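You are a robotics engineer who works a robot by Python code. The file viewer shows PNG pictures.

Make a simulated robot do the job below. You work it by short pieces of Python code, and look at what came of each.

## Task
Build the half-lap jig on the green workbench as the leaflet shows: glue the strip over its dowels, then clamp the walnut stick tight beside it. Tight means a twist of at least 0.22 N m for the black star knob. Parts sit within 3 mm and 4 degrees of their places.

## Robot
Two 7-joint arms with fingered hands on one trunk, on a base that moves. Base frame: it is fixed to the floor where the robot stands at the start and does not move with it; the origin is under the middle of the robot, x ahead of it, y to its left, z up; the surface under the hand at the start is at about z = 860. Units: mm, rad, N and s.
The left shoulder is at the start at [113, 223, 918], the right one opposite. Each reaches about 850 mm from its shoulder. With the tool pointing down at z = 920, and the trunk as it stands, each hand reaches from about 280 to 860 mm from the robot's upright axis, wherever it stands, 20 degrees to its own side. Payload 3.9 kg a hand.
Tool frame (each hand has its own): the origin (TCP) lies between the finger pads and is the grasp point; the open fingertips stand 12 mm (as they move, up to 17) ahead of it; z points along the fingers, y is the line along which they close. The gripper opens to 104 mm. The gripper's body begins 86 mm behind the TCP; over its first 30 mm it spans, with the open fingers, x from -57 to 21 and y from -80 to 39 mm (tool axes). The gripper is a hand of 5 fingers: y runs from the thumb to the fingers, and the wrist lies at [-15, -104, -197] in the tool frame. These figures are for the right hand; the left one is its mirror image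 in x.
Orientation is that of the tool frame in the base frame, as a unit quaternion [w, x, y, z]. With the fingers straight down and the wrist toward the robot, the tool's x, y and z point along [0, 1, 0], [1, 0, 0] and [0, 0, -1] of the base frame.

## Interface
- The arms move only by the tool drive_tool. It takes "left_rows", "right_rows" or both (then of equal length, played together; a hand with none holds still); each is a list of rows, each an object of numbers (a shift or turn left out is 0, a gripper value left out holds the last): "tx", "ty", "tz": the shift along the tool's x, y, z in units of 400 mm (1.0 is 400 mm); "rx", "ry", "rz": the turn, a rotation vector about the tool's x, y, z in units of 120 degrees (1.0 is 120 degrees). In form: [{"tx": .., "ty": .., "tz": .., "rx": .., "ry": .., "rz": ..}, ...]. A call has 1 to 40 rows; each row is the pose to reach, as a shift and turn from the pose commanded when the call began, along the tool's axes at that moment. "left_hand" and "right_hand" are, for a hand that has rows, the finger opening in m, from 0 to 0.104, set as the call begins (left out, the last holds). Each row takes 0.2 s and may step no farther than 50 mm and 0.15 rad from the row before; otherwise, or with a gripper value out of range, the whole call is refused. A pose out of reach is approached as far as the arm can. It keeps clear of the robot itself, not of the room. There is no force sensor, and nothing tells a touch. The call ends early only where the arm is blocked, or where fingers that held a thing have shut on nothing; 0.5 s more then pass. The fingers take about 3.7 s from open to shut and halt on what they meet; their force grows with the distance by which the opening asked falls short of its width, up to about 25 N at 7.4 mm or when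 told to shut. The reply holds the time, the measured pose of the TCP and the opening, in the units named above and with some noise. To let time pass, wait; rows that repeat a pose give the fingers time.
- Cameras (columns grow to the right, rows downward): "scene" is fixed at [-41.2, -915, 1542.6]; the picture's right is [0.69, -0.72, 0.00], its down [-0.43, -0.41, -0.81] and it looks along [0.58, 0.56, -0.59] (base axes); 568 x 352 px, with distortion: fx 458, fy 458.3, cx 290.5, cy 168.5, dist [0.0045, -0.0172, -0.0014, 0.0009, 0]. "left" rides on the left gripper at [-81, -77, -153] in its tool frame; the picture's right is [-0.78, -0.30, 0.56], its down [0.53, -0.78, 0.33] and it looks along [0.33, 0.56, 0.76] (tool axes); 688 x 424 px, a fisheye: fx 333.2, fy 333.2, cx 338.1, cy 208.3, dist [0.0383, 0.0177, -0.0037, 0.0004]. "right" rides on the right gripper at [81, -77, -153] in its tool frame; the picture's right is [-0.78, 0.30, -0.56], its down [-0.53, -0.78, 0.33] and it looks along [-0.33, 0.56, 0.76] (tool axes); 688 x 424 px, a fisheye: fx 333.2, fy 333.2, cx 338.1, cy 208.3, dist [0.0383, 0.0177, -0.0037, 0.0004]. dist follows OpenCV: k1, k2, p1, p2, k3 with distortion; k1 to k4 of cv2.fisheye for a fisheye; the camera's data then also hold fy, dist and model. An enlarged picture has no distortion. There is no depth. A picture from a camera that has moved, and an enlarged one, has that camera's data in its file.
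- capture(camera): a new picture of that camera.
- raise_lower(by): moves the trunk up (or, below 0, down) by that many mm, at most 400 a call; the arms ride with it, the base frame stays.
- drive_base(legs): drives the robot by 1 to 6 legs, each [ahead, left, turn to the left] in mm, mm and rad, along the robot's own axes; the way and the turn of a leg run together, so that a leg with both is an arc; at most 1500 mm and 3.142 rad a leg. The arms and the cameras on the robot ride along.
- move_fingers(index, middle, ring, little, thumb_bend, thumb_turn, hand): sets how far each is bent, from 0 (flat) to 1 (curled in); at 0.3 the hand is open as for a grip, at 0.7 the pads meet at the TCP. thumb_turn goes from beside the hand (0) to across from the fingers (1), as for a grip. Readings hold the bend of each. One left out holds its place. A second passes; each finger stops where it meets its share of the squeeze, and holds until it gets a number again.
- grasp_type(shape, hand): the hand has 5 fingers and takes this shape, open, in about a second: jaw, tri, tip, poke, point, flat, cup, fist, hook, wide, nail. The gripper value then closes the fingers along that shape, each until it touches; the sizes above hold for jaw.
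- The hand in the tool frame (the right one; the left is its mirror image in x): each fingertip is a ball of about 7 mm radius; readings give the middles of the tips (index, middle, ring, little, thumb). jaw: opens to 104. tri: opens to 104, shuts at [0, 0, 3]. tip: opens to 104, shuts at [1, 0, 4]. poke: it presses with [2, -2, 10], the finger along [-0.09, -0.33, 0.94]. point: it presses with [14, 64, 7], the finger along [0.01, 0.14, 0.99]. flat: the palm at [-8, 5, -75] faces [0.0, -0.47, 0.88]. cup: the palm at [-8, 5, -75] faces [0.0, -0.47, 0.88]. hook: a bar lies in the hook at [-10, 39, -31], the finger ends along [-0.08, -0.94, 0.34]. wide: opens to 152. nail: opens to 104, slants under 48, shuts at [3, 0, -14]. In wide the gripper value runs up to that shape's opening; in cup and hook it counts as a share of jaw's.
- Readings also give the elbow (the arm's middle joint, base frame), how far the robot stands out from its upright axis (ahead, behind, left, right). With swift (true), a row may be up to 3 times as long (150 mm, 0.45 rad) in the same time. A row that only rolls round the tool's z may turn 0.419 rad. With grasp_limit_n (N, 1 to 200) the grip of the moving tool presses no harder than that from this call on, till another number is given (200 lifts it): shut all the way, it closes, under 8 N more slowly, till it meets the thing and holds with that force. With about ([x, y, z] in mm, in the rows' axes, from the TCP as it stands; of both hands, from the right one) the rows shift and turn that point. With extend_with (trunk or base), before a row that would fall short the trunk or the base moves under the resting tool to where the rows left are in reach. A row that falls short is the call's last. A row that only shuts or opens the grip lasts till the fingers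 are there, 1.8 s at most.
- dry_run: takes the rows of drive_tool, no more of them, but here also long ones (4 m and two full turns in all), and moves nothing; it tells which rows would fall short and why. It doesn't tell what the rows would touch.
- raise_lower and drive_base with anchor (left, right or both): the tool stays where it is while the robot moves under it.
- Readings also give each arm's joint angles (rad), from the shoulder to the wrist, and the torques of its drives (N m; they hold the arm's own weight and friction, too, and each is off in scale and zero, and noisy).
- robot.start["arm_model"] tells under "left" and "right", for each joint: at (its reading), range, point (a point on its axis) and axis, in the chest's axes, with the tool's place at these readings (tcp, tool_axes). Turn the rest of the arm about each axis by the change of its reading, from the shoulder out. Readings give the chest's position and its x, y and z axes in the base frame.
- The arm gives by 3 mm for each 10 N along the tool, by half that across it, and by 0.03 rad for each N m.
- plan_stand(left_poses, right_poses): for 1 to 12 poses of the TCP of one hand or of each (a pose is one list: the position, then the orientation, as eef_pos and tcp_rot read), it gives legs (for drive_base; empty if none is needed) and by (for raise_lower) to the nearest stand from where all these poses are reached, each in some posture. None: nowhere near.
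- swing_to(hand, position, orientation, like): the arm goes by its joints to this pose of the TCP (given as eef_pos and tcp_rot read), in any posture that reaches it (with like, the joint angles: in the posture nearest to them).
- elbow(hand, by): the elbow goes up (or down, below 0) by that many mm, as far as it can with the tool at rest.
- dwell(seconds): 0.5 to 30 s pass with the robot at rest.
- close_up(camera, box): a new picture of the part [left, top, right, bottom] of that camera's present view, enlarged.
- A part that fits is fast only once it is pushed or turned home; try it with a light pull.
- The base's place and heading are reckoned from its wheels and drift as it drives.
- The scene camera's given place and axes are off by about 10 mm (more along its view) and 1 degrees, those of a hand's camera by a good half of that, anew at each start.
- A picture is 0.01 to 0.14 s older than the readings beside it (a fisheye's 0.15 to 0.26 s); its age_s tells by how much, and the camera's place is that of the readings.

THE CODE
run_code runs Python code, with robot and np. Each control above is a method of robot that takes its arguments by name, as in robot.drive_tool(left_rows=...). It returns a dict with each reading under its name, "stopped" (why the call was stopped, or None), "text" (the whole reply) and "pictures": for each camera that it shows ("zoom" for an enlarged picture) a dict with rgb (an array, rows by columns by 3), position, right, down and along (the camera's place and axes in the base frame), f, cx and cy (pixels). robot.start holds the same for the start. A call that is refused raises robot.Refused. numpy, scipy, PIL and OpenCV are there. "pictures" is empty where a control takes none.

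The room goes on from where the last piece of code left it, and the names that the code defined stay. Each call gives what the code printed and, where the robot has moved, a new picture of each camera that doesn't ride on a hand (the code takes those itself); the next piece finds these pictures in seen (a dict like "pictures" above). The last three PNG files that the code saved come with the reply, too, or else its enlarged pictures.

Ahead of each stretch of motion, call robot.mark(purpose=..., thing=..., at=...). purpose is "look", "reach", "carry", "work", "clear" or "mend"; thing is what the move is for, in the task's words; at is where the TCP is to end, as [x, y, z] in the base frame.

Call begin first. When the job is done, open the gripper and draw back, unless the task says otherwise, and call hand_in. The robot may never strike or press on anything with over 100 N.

Request:
begin()

```text
The code runs in /workdir/runs/start0.
time_s: 0.0
left_eef_pos: [498.6, -77.0, 1131.0]
left_tcp_rot: [-0.002, 0.707, 0.707, 0.0]
left_opening: 103.7
left_shape: jaw
left_bend: [0.3, 0.3, 0.3, 0.3, 0.3, 0.97]
left_fingertips: [[-5.4, 58.3, 2.7], [11.6, 58.8, 4.0], [27.7, 60.0, -0.5], [43.1, 57.5, -19.0], [-0.7, -59.0, 1.6]]
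left_joint angles: [2.669, -0.101, -1.086, 0.998, 1.37, -2.012, 1.075]
left_joint torques: [11.19, 3.74, 3.58, -2.64, -0.59, 0.34, -0.13]
left_elbow: [350.3, 171.6, 1137.7]
right_eef_pos: [309.1, -372.1, 1142.3]
right_tcp_rot: [-0.002, 0.707, 0.707, 0.0]
right_opening: 103.9
right_shape: jaw
right_bend: [0.3, 0.3, 0.3, 0.3, 0.3, 0.97]
right_fingertips: [[5.5, 58.4, 3.2], [-11.1, 58.9, 4.4], [-27.8, 58.6, 0.0], [-43.0, 56.9, -19.0], [-0.2, -59.2, 1.3]]
right_joint angles: [0.756, 2.147, 0.723, 1.627, 2.18, -1.887, 0.44]
right_joint torques: [1.4, 9.4, 3.61, -3.21, -0.22, 0.66, -0.02]
right_elbow: [57.5, -486.7, 1097.7]
trunk travel left (down, up): [-66.0, 325.0]
robot x, y, heading: [0.7, 3.7, -0.003]
stands out: [574.0, 454.0, 281.0, 569.0]
chest position: [78.4, -2.4, 930.8]
chest axes: [[0.9309, 0.0008, -0.3654], [0.0, 1.0, 0.0022], [0.3654, -0.002, 0.9309]]
at 0 s; pictures: scene
```

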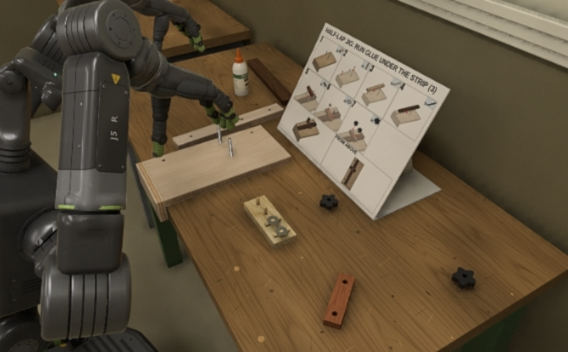

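```python
from PIL import Image
import cv2
print(robot.start.keys())
print(robot.start['arm_model'])
def save(p,name,s=1):
    im=Image.fromarray(np.asarray(p['rgb']).astype(np.uint8))
    if s!=1: im=im.resize((int(im.width*s),int(im.height*s)),Image.LANCZOS)
    im.save(name)
r=robot.close_up(camera='scene',box=[270,15,460,225])
print(r['text']); print({k:(v if k!='rgb' else v.shape) for k,v in r['pictures']['zoom'].items()})
save(r['pictures']['zoom'],'a.png')
r=robot.capture(camera='left'); L0=r['pictures']['left'];save(L0,'b.png',1.5)
print({k:(v if k!='rgb' else v.shape) for k,v in L0.items()})
r=robot.capture(camera='right'); R0=r['pictures']['right'];save(R0,'c.png',1.5)
```

```text
dict_keys(['stopped', 'text', 'time_s', 'left_eef_pos', 'left_tcp_rot', 'left_opening', 'left_shape', 'left_bend', 'left_fingertips', 'left_joint angles', 'left_joint torques', 'left_elbow', 'right_eef_pos', 'right_tcp_rot', 'right_opening', 'right_shape', 'right_bend', 'right_fingertips', 'right_joint angles', 'right_joint torques', 'right_elbow', 'trunk travel left (down, up)', 'robot x, y, heading', 'stands out', 'chest position', 'chest axes', 'pictures', 'arm_model'])
{'left': {'at': [2.66948, -0.10123, -1.08612, 0.99833, 1.36991, -2.01202, 1.07512], 'range': [[-1.15192, 2.96706], [-0.40143, 2.56563], [-2.56563, 2.56563], [0.03491, 2.51327], [-2.86234, 2.86234], [-2.00713, 2.00713], [-3.00197, 3.00197]], 'point': [[38.3, 155.5, -0.2], [38.3, 225.1, -0.3], [82.6, 215.3, 86.9], [176.9, 174.8, 293.0], [175.9, 105.9, 363.8], [147.2, -57.2, 485.6], [194.1, -57.3, 456.9]], 'axis': [[-0.0008, -1.0, 0.002], [-0.8914, 0.0016, 0.4532], [-0.4508, 0.0996, -0.8871], [0.767, -0.4651, -0.442], [0.1396, 0.7933, -0.5926], [-0.4605, -0.4778, -0.7481], [-0.8522, 0.0024, 0.5231]], 'slides': [False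, False, False, False, False, False, False], 'tcp': [316.5, -72.8, 340.3], 'tool_axes': [[0.0007, 1.0, -0.0034], [0.9307, 0.0006, 0.3658], [0.3658, -0.0034, -0.9307]]}, 'right': {'at': [0.75503, 2.1471, 0.72257, 1.62647, 2.17939, -1.88635, 0.44035], 'range': [[-1.15192, 2.96706], [-0.40143, 2.56563], [-2.56563, 2.56563], [0.03491, 2.51327], [-2.86234, 2.86234], [-2.00713, 2.00713], [-3.00197, 3.00197]], 'point': [[38.0, -151.5, 0.5], [38.0, -221.0, 0.6], [1.1, -303.3, 39.7], [-81.5, -488.1, 149.3], [-70.9, -465.0, 244.8], [-32.7, -381.0, 428.6], [14.2, -381.2, 399.8]], 'axis': [[-0.0008, -1.0, 0.002], [-0.727, -0.0008, -0.6866], [-0.3748, -0.8374, 0.3979], [-0.9123, 0.4095, 0.0024], [0.1855, 0.4081, 0.8939], [0.222, -0.9036, 0.3664], [0.8523, -0.0027, -0.523]], 'slides': [False, False, False, False, False, False, False], 'tcp': [136.7, -366.7, 283.2], 'tool_axes': [[0.001, 1.0, -0.0035], [0.9306, 0.0004, 0.366], [0.366, -0.0036, -0.9306]]}}
1.67 times; it has an f, cx and cy of its own
{'position': array([ -41.2, -915. , 1542.6]), 'right': array([ 0.6894, -0.7243,  0.    ]), 'down': array([-0.4287, -0.4081, -0.806 ]), 'along': array([ 0.5838,  0.5557, -0.5919]), 'f': 766.7, 'cx': 159.3, 'cy': 256.4, 'age_s': 0.033, 'rgb': (351, 568, 3)}
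{'position': array([ 422.2, -157.6, 1283. ]), 'right': array([-0.2966, -0.7758, -0.557 ]), 'down': array([-0.7771,  0.5351, -0.3315]), 'along': array([ 0.5552,  0.3345, -0.7615]), 'f': 333.2, 'cx': 338.1, 'cy': 208.3, 'fy': 333.2, 'dist': array([ 0.0383,  0.0177, -0.0037,  0.0004]), 'model': 'fisheye', 'age_s': 0.184, 'rgb': (424, 688, 3)}
at 0 s; pictures: a.png, b.png, c.png
```

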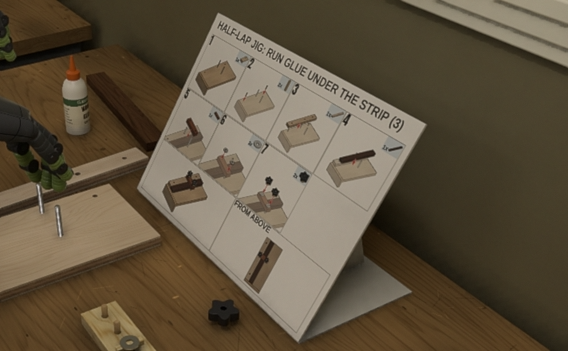

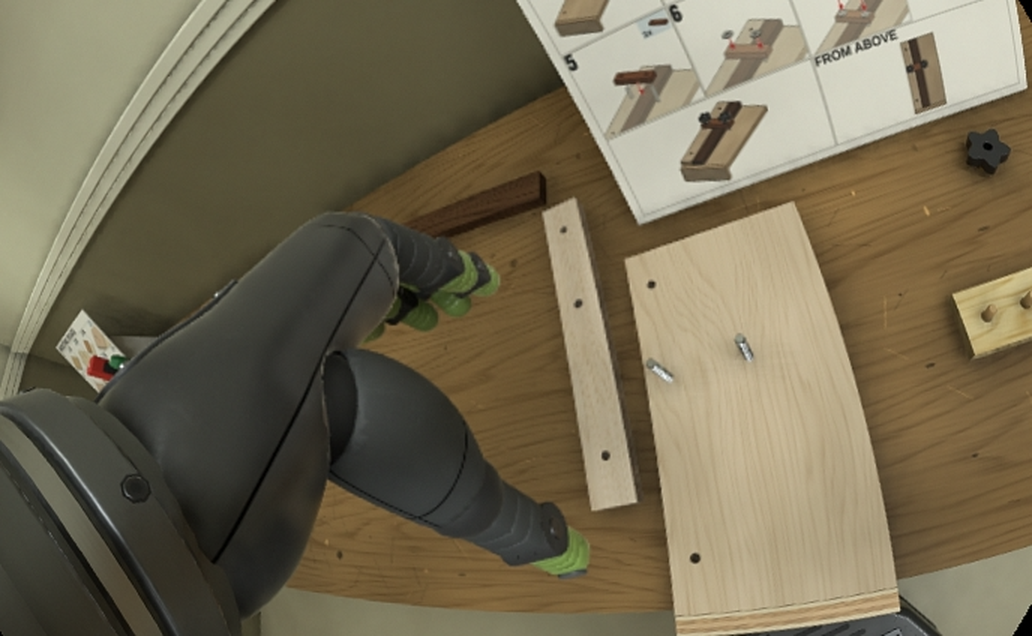

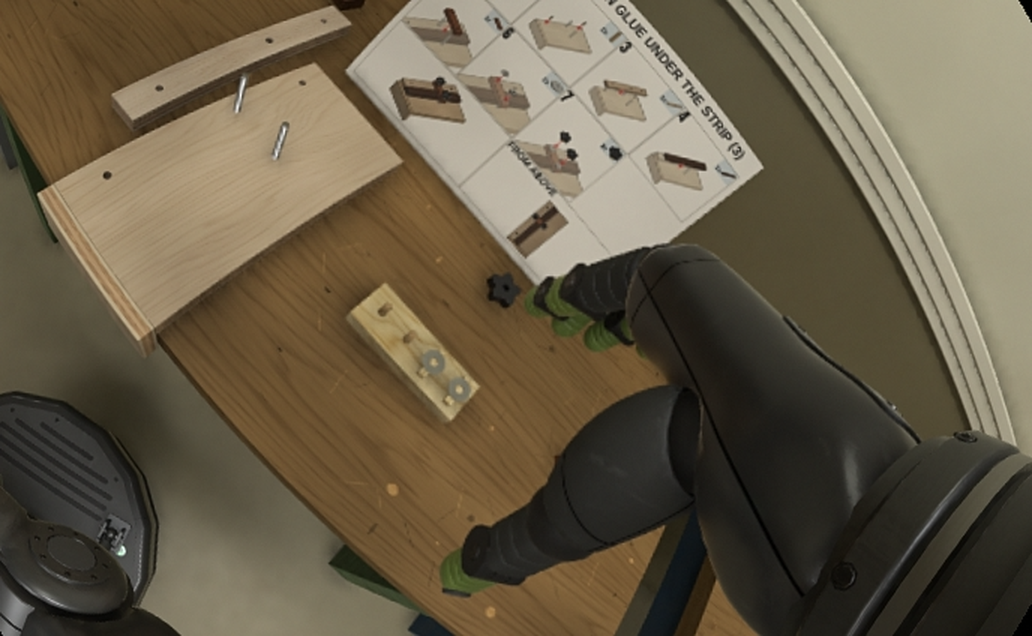

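```python
def zoom(cam,box,name=None,s=1):
    r=robot.close_up(camera=cam,box=[int(b) for b in box]); p=r['pictures']['zoom']
    if name: save(p,name,s)
    return p
z1=zoom('scene',[290,35,385,95],'a.png',2)
z2=zoom('scene',[350,70,445,130],'b.png',2)
z3=zoom('scene',[282,80,392,155],'c.png',2)
```

```text
at 0 s; pictures: a.png, b.png, c.png
```

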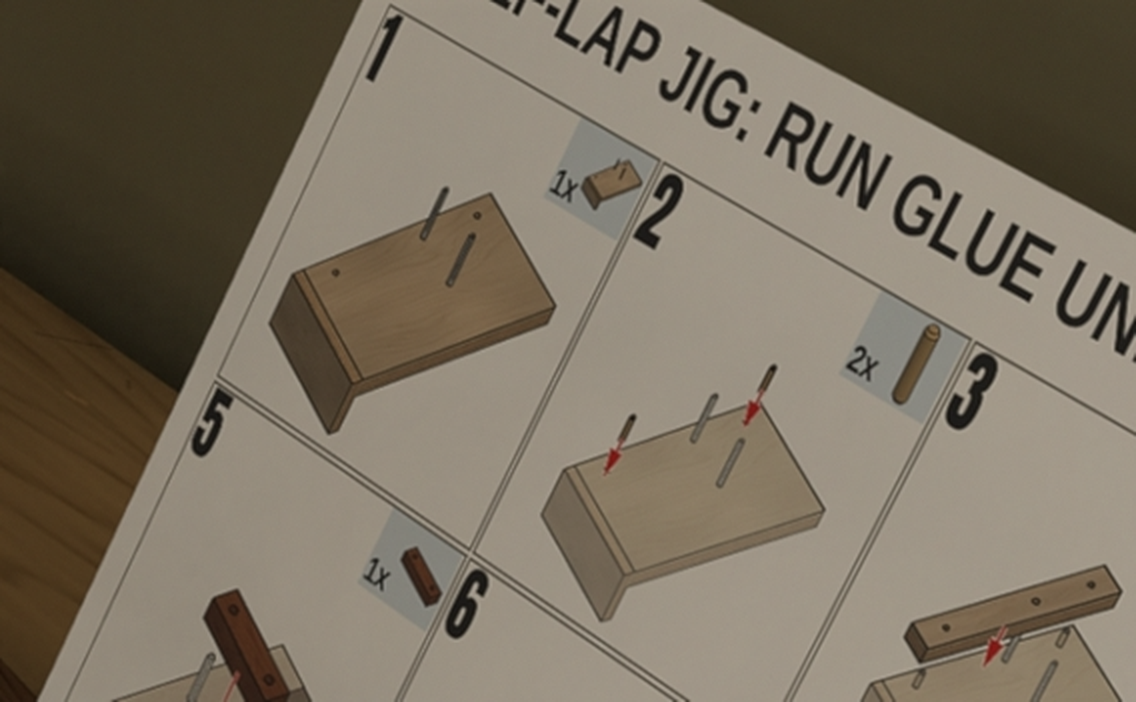

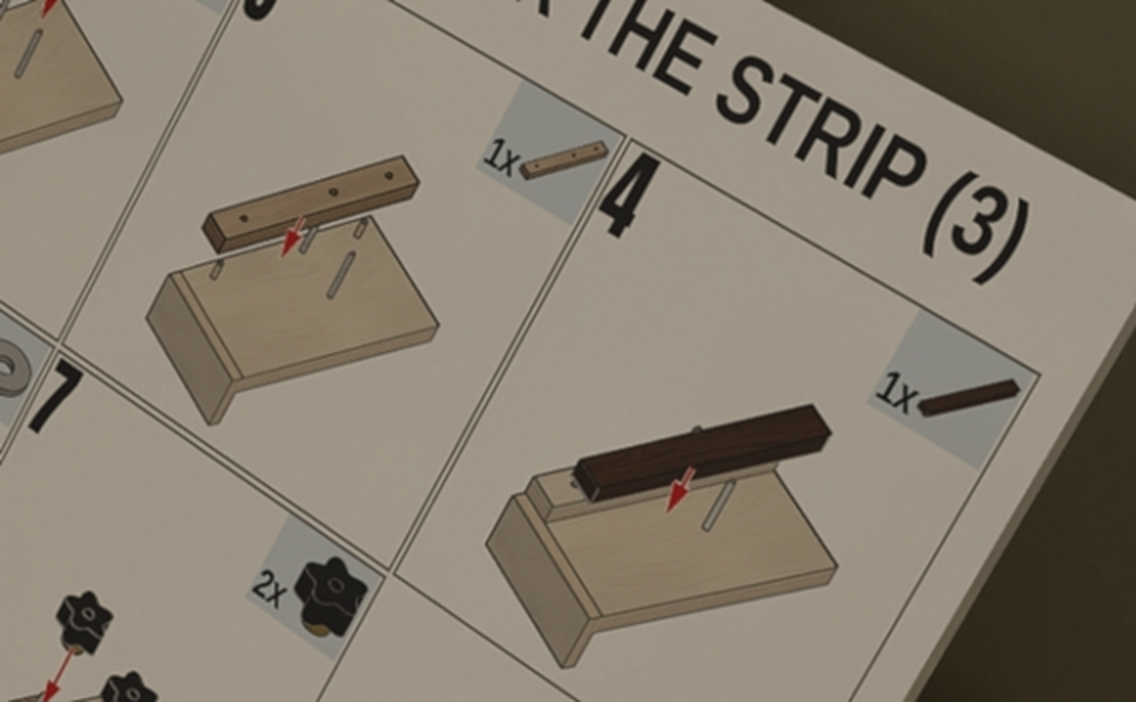

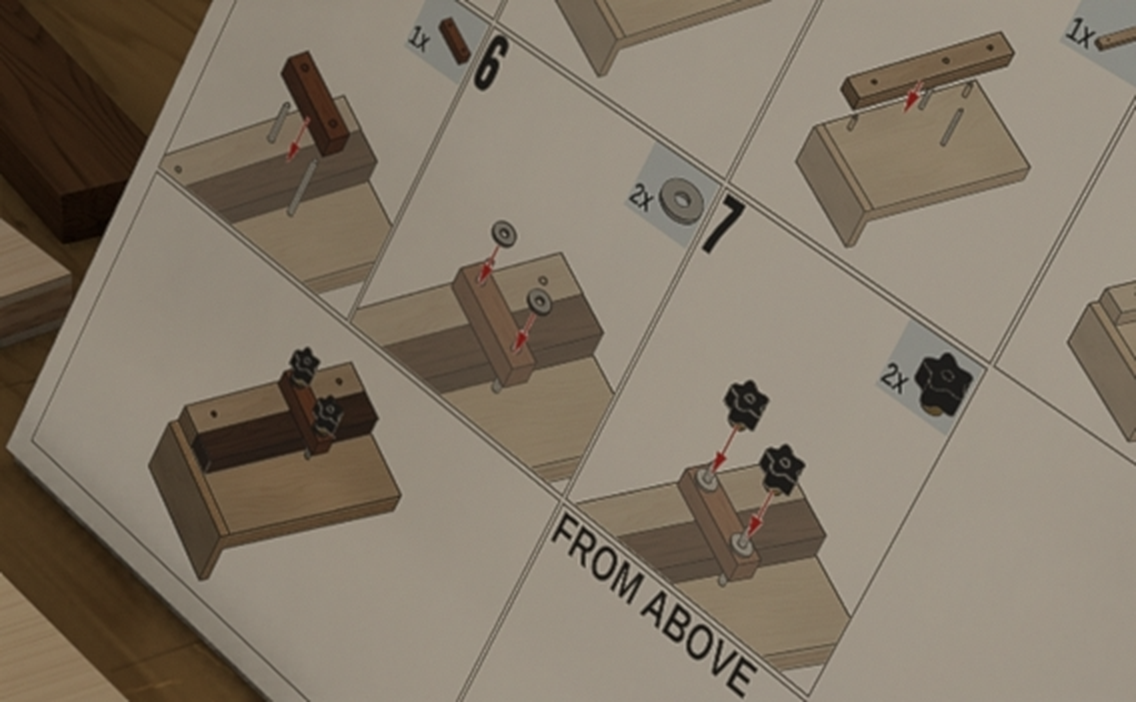

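```python
z1=zoom('left',[560,10,675,85],'a.png',2)
z2=zoom('left',[425,55,540,130],'b.png',2)
z3=zoom('scene',[225,190,320,250],'c.png',2)
```

```text
at 0 s; pictures: a.png, b.png, c.png
```

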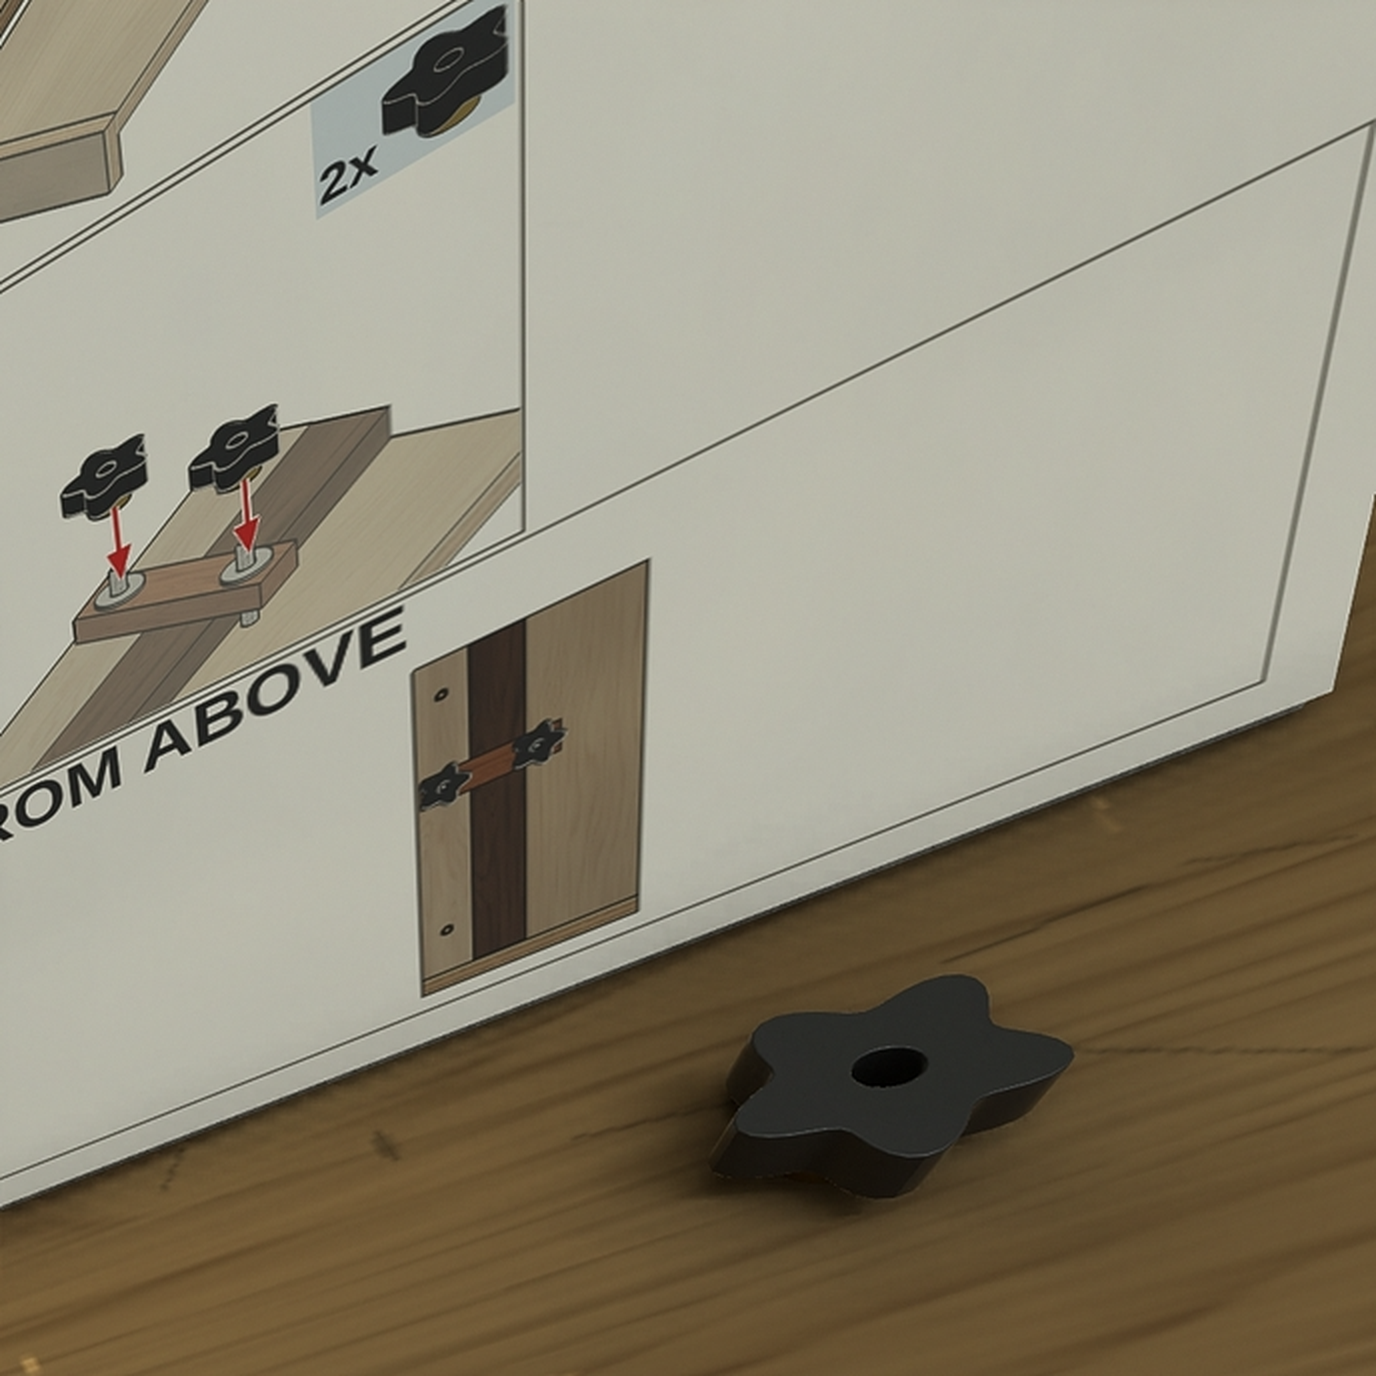

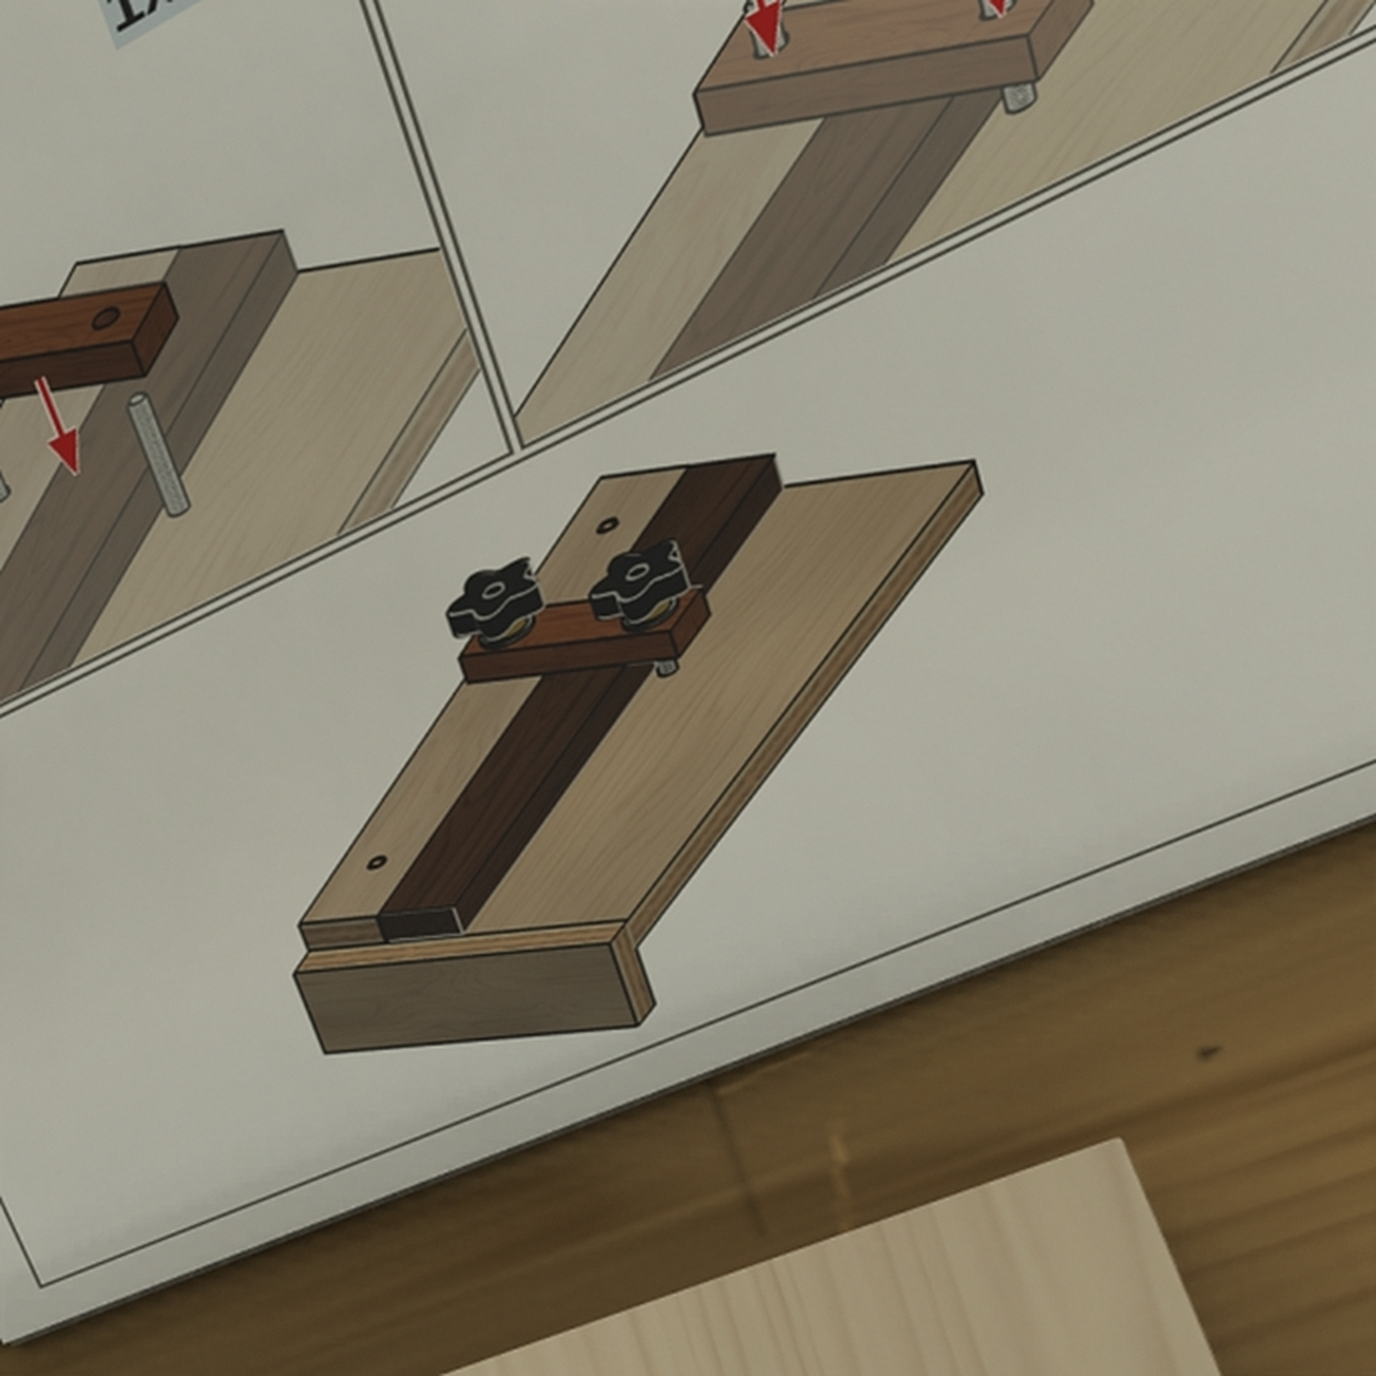

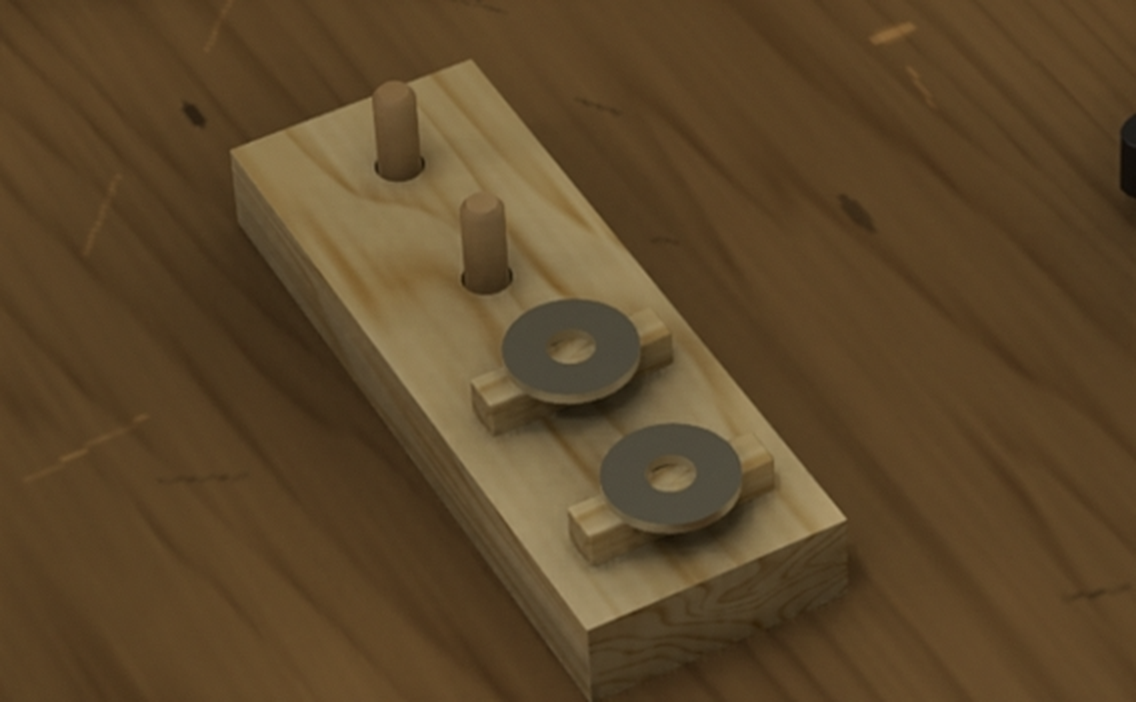

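```python
z1=zoom('scene',[205,42,305,112],'a.png',2)
z2=zoom('scene',[130,100,300,225],'b.png',2)
z3=zoom('right',[215,180,340,290],'c.png',2)
```

```text
at 0 s; pictures: a.png, b.png, c.png
```

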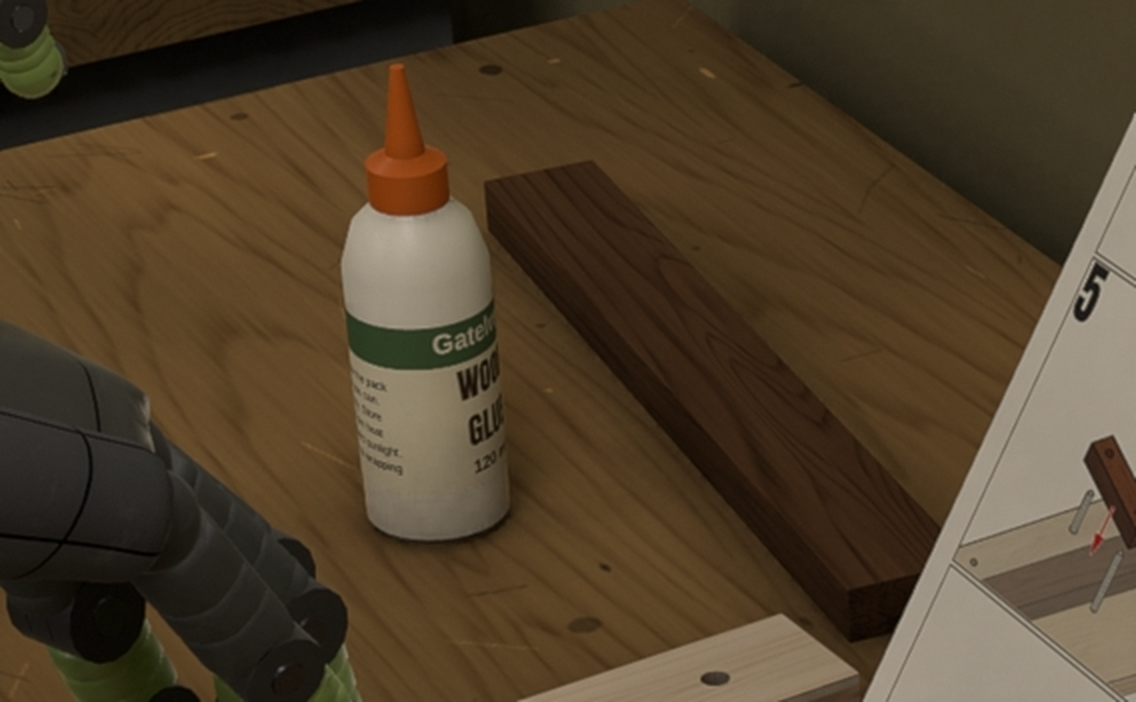

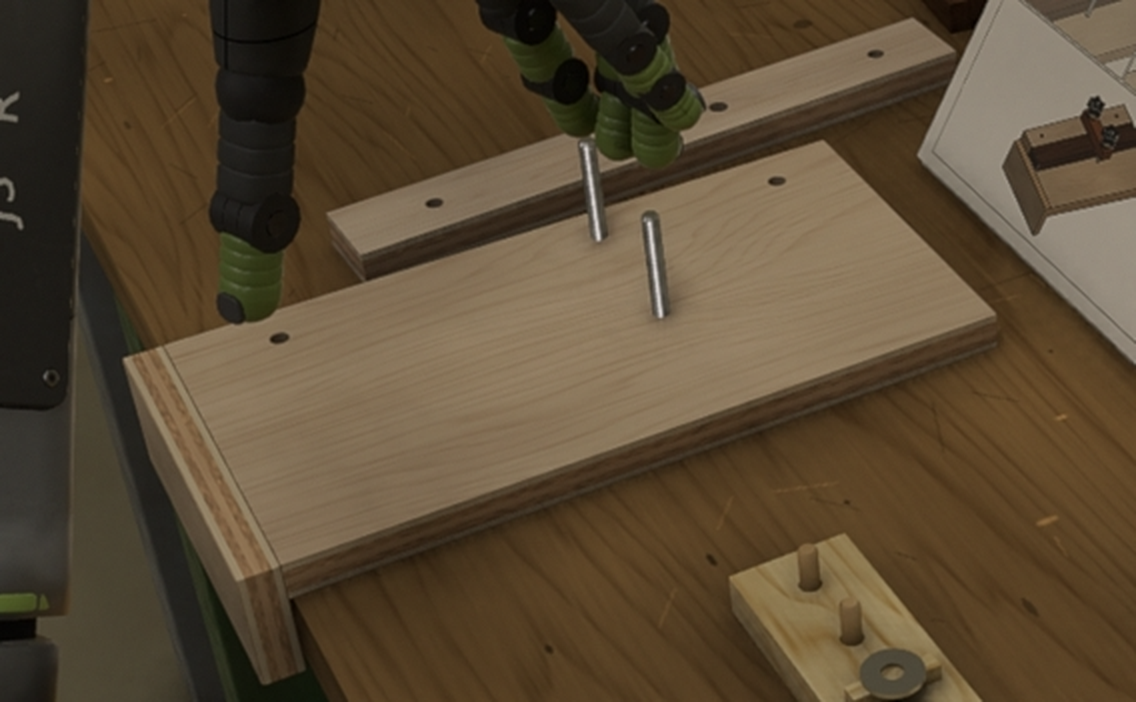

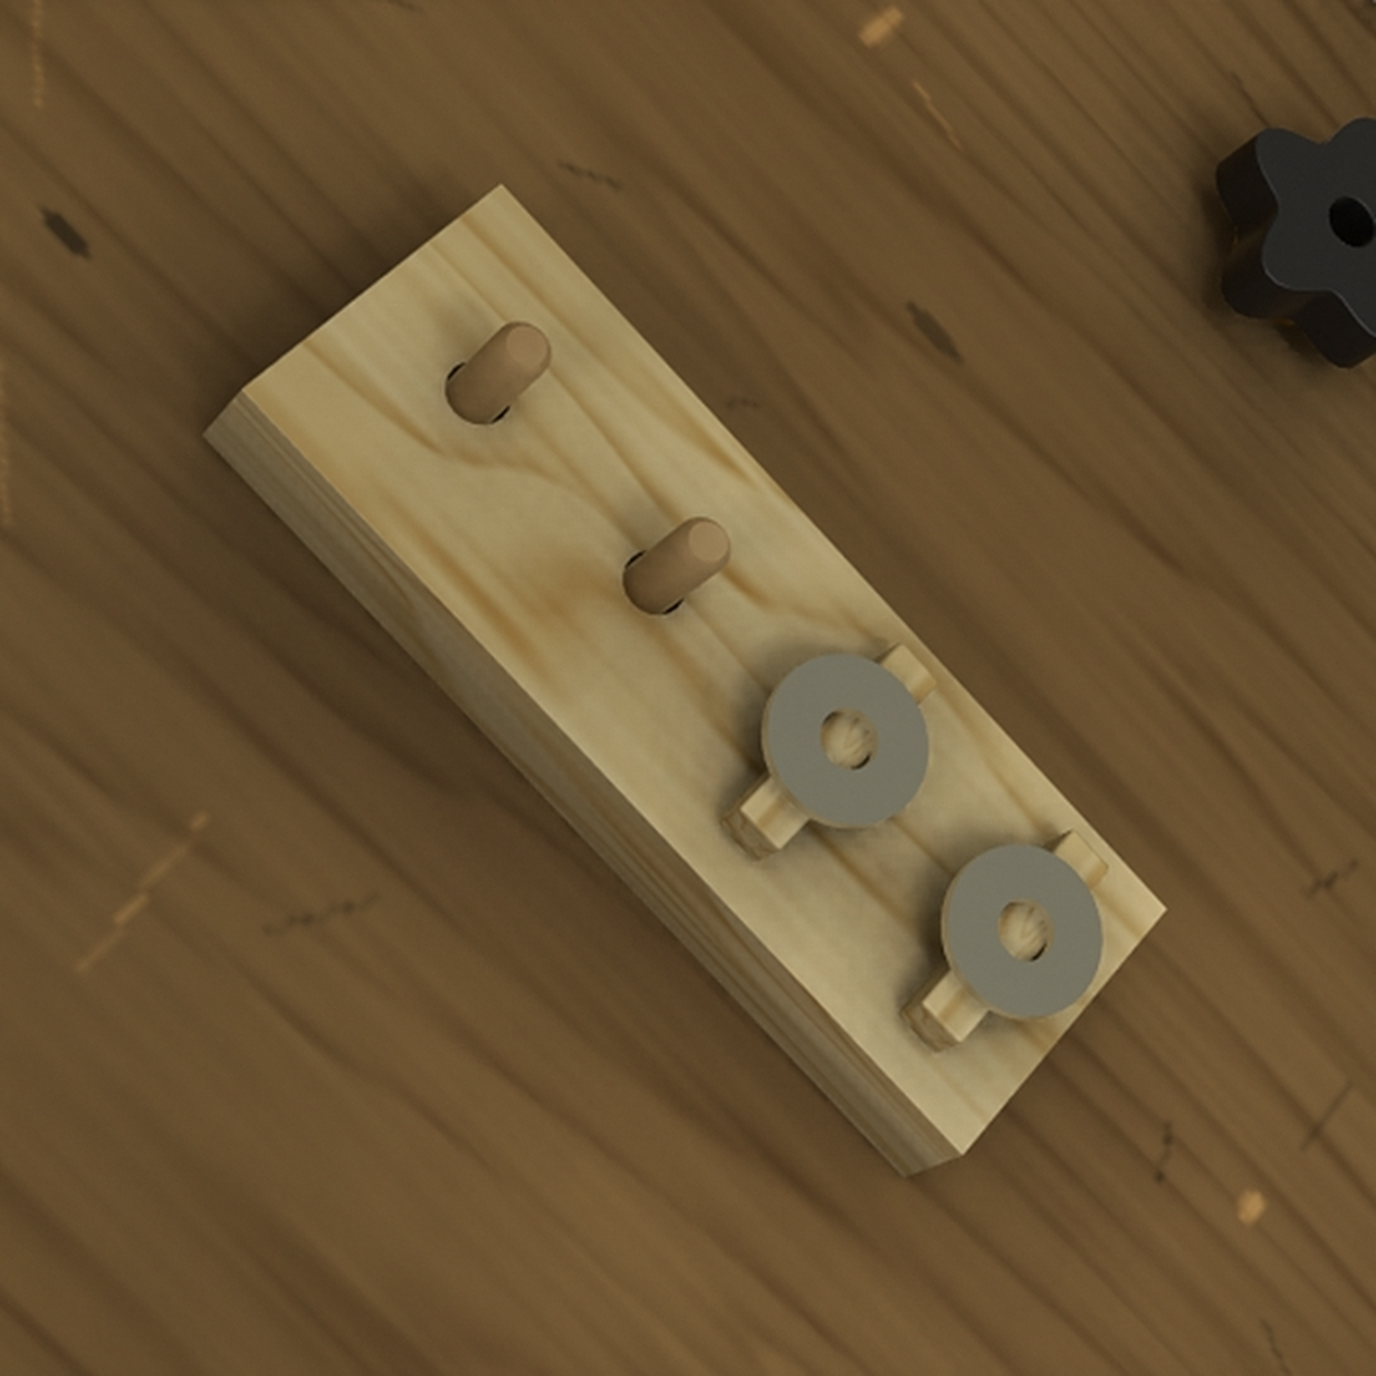

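```python
from scipy.spatial.transform import Rotation as Rot
from scipy.optimize import least_squares
import pickle, time
np.set_printoptions(precision=3,suppress=True,linewidth=160)
state=dict(robot.start)
def q2R(q): return Rot.from_quat([q[1],q[2],q[3],q[0]]).as_matrix()
def R2q(R):
    q=Rot.from_matrix(R).as_quat(); return [float(q[3]),float(q[0]),float(q[1]),float(q[2])]
def pose(h,s=None):
    s=s or state
    return np.array(s[h+'_eef_pos'],float), q2R(s[h+'_tcp_rot'])
r=robot.close_up(camera='left',box=[400,120,620,424]); print(r.keys()); print(r['text'])
p=r['pictures']['zoom']; print({k:(v if k!='rgb' else v.shape) for k,v in p.items()}); save(p,'a.png',2); ZL1=p
r=robot.capture(camera='left'); print(r.keys(), r['text'])
ZR1=zoom('right',[15,0,280,245],'b.png',2);print({k:(v if k!='rgb' else v.shape) for k,v in ZR1.items()})
ZS1=zoom('scene',[300,255,490,335],'c.png',2)
for i in range(4):
    p=robot.capture(camera='left')['pictures']['left']; print(p['position'],p['right'],p['along'])
```

```text
dict_keys(['stopped', 'text', '1.57 times; it has an f, cx and cy of its own', 'pictures'])
1.57 times; it has an f, cx and cy of its own
{'position': array([ 422.2, -157.6, 1283. ]), 'right': array([-0.297, -0.776, -0.557]), 'down': array([-0.777,  0.535, -0.332]), 'along': array([ 0.555,  0.335, -0.761]), 'f': 524.2, 'cx': -37.7, 'cy': 180.2, 'age_s': 0.184, 'rgb': (688, 688, 3)}
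dict_keys(['stopped', 'text', 'taken', 'pictures']) taken
{'position': array([ 234.6, -289.7, 1294.9]), 'right': array([ 0.298, -0.775,  0.557]), 'down': array([-0.777, -0.536, -0.331]), 'along': array([ 0.555, -0.334, -0.762]), 'f': 487.3, 'cx': 773.9, 'cy': 556.1, 'age_s': 0.203, 'rgb': (688, 688, 3)}
[ 422.2 -157.6 1283. ] [-0.297 -0.776 -0.557] [ 0.555  0.335 -0.761]
[ 422.2 -157.6 1283. ] [-0.297 -0.776 -0.557] [ 0.555  0.335 -0.761]
[ 422.2 -157.6 1283. ] [-0.297 -0.776 -0.557] [ 0.555  0.335 -0.761]
[ 422.2 -157.6 1283. ] [-0.297 -0.776 -0.557] [ 0.555  0.335 -0.761]
at 0 s; pictures: a.png, b.png, c.png
```

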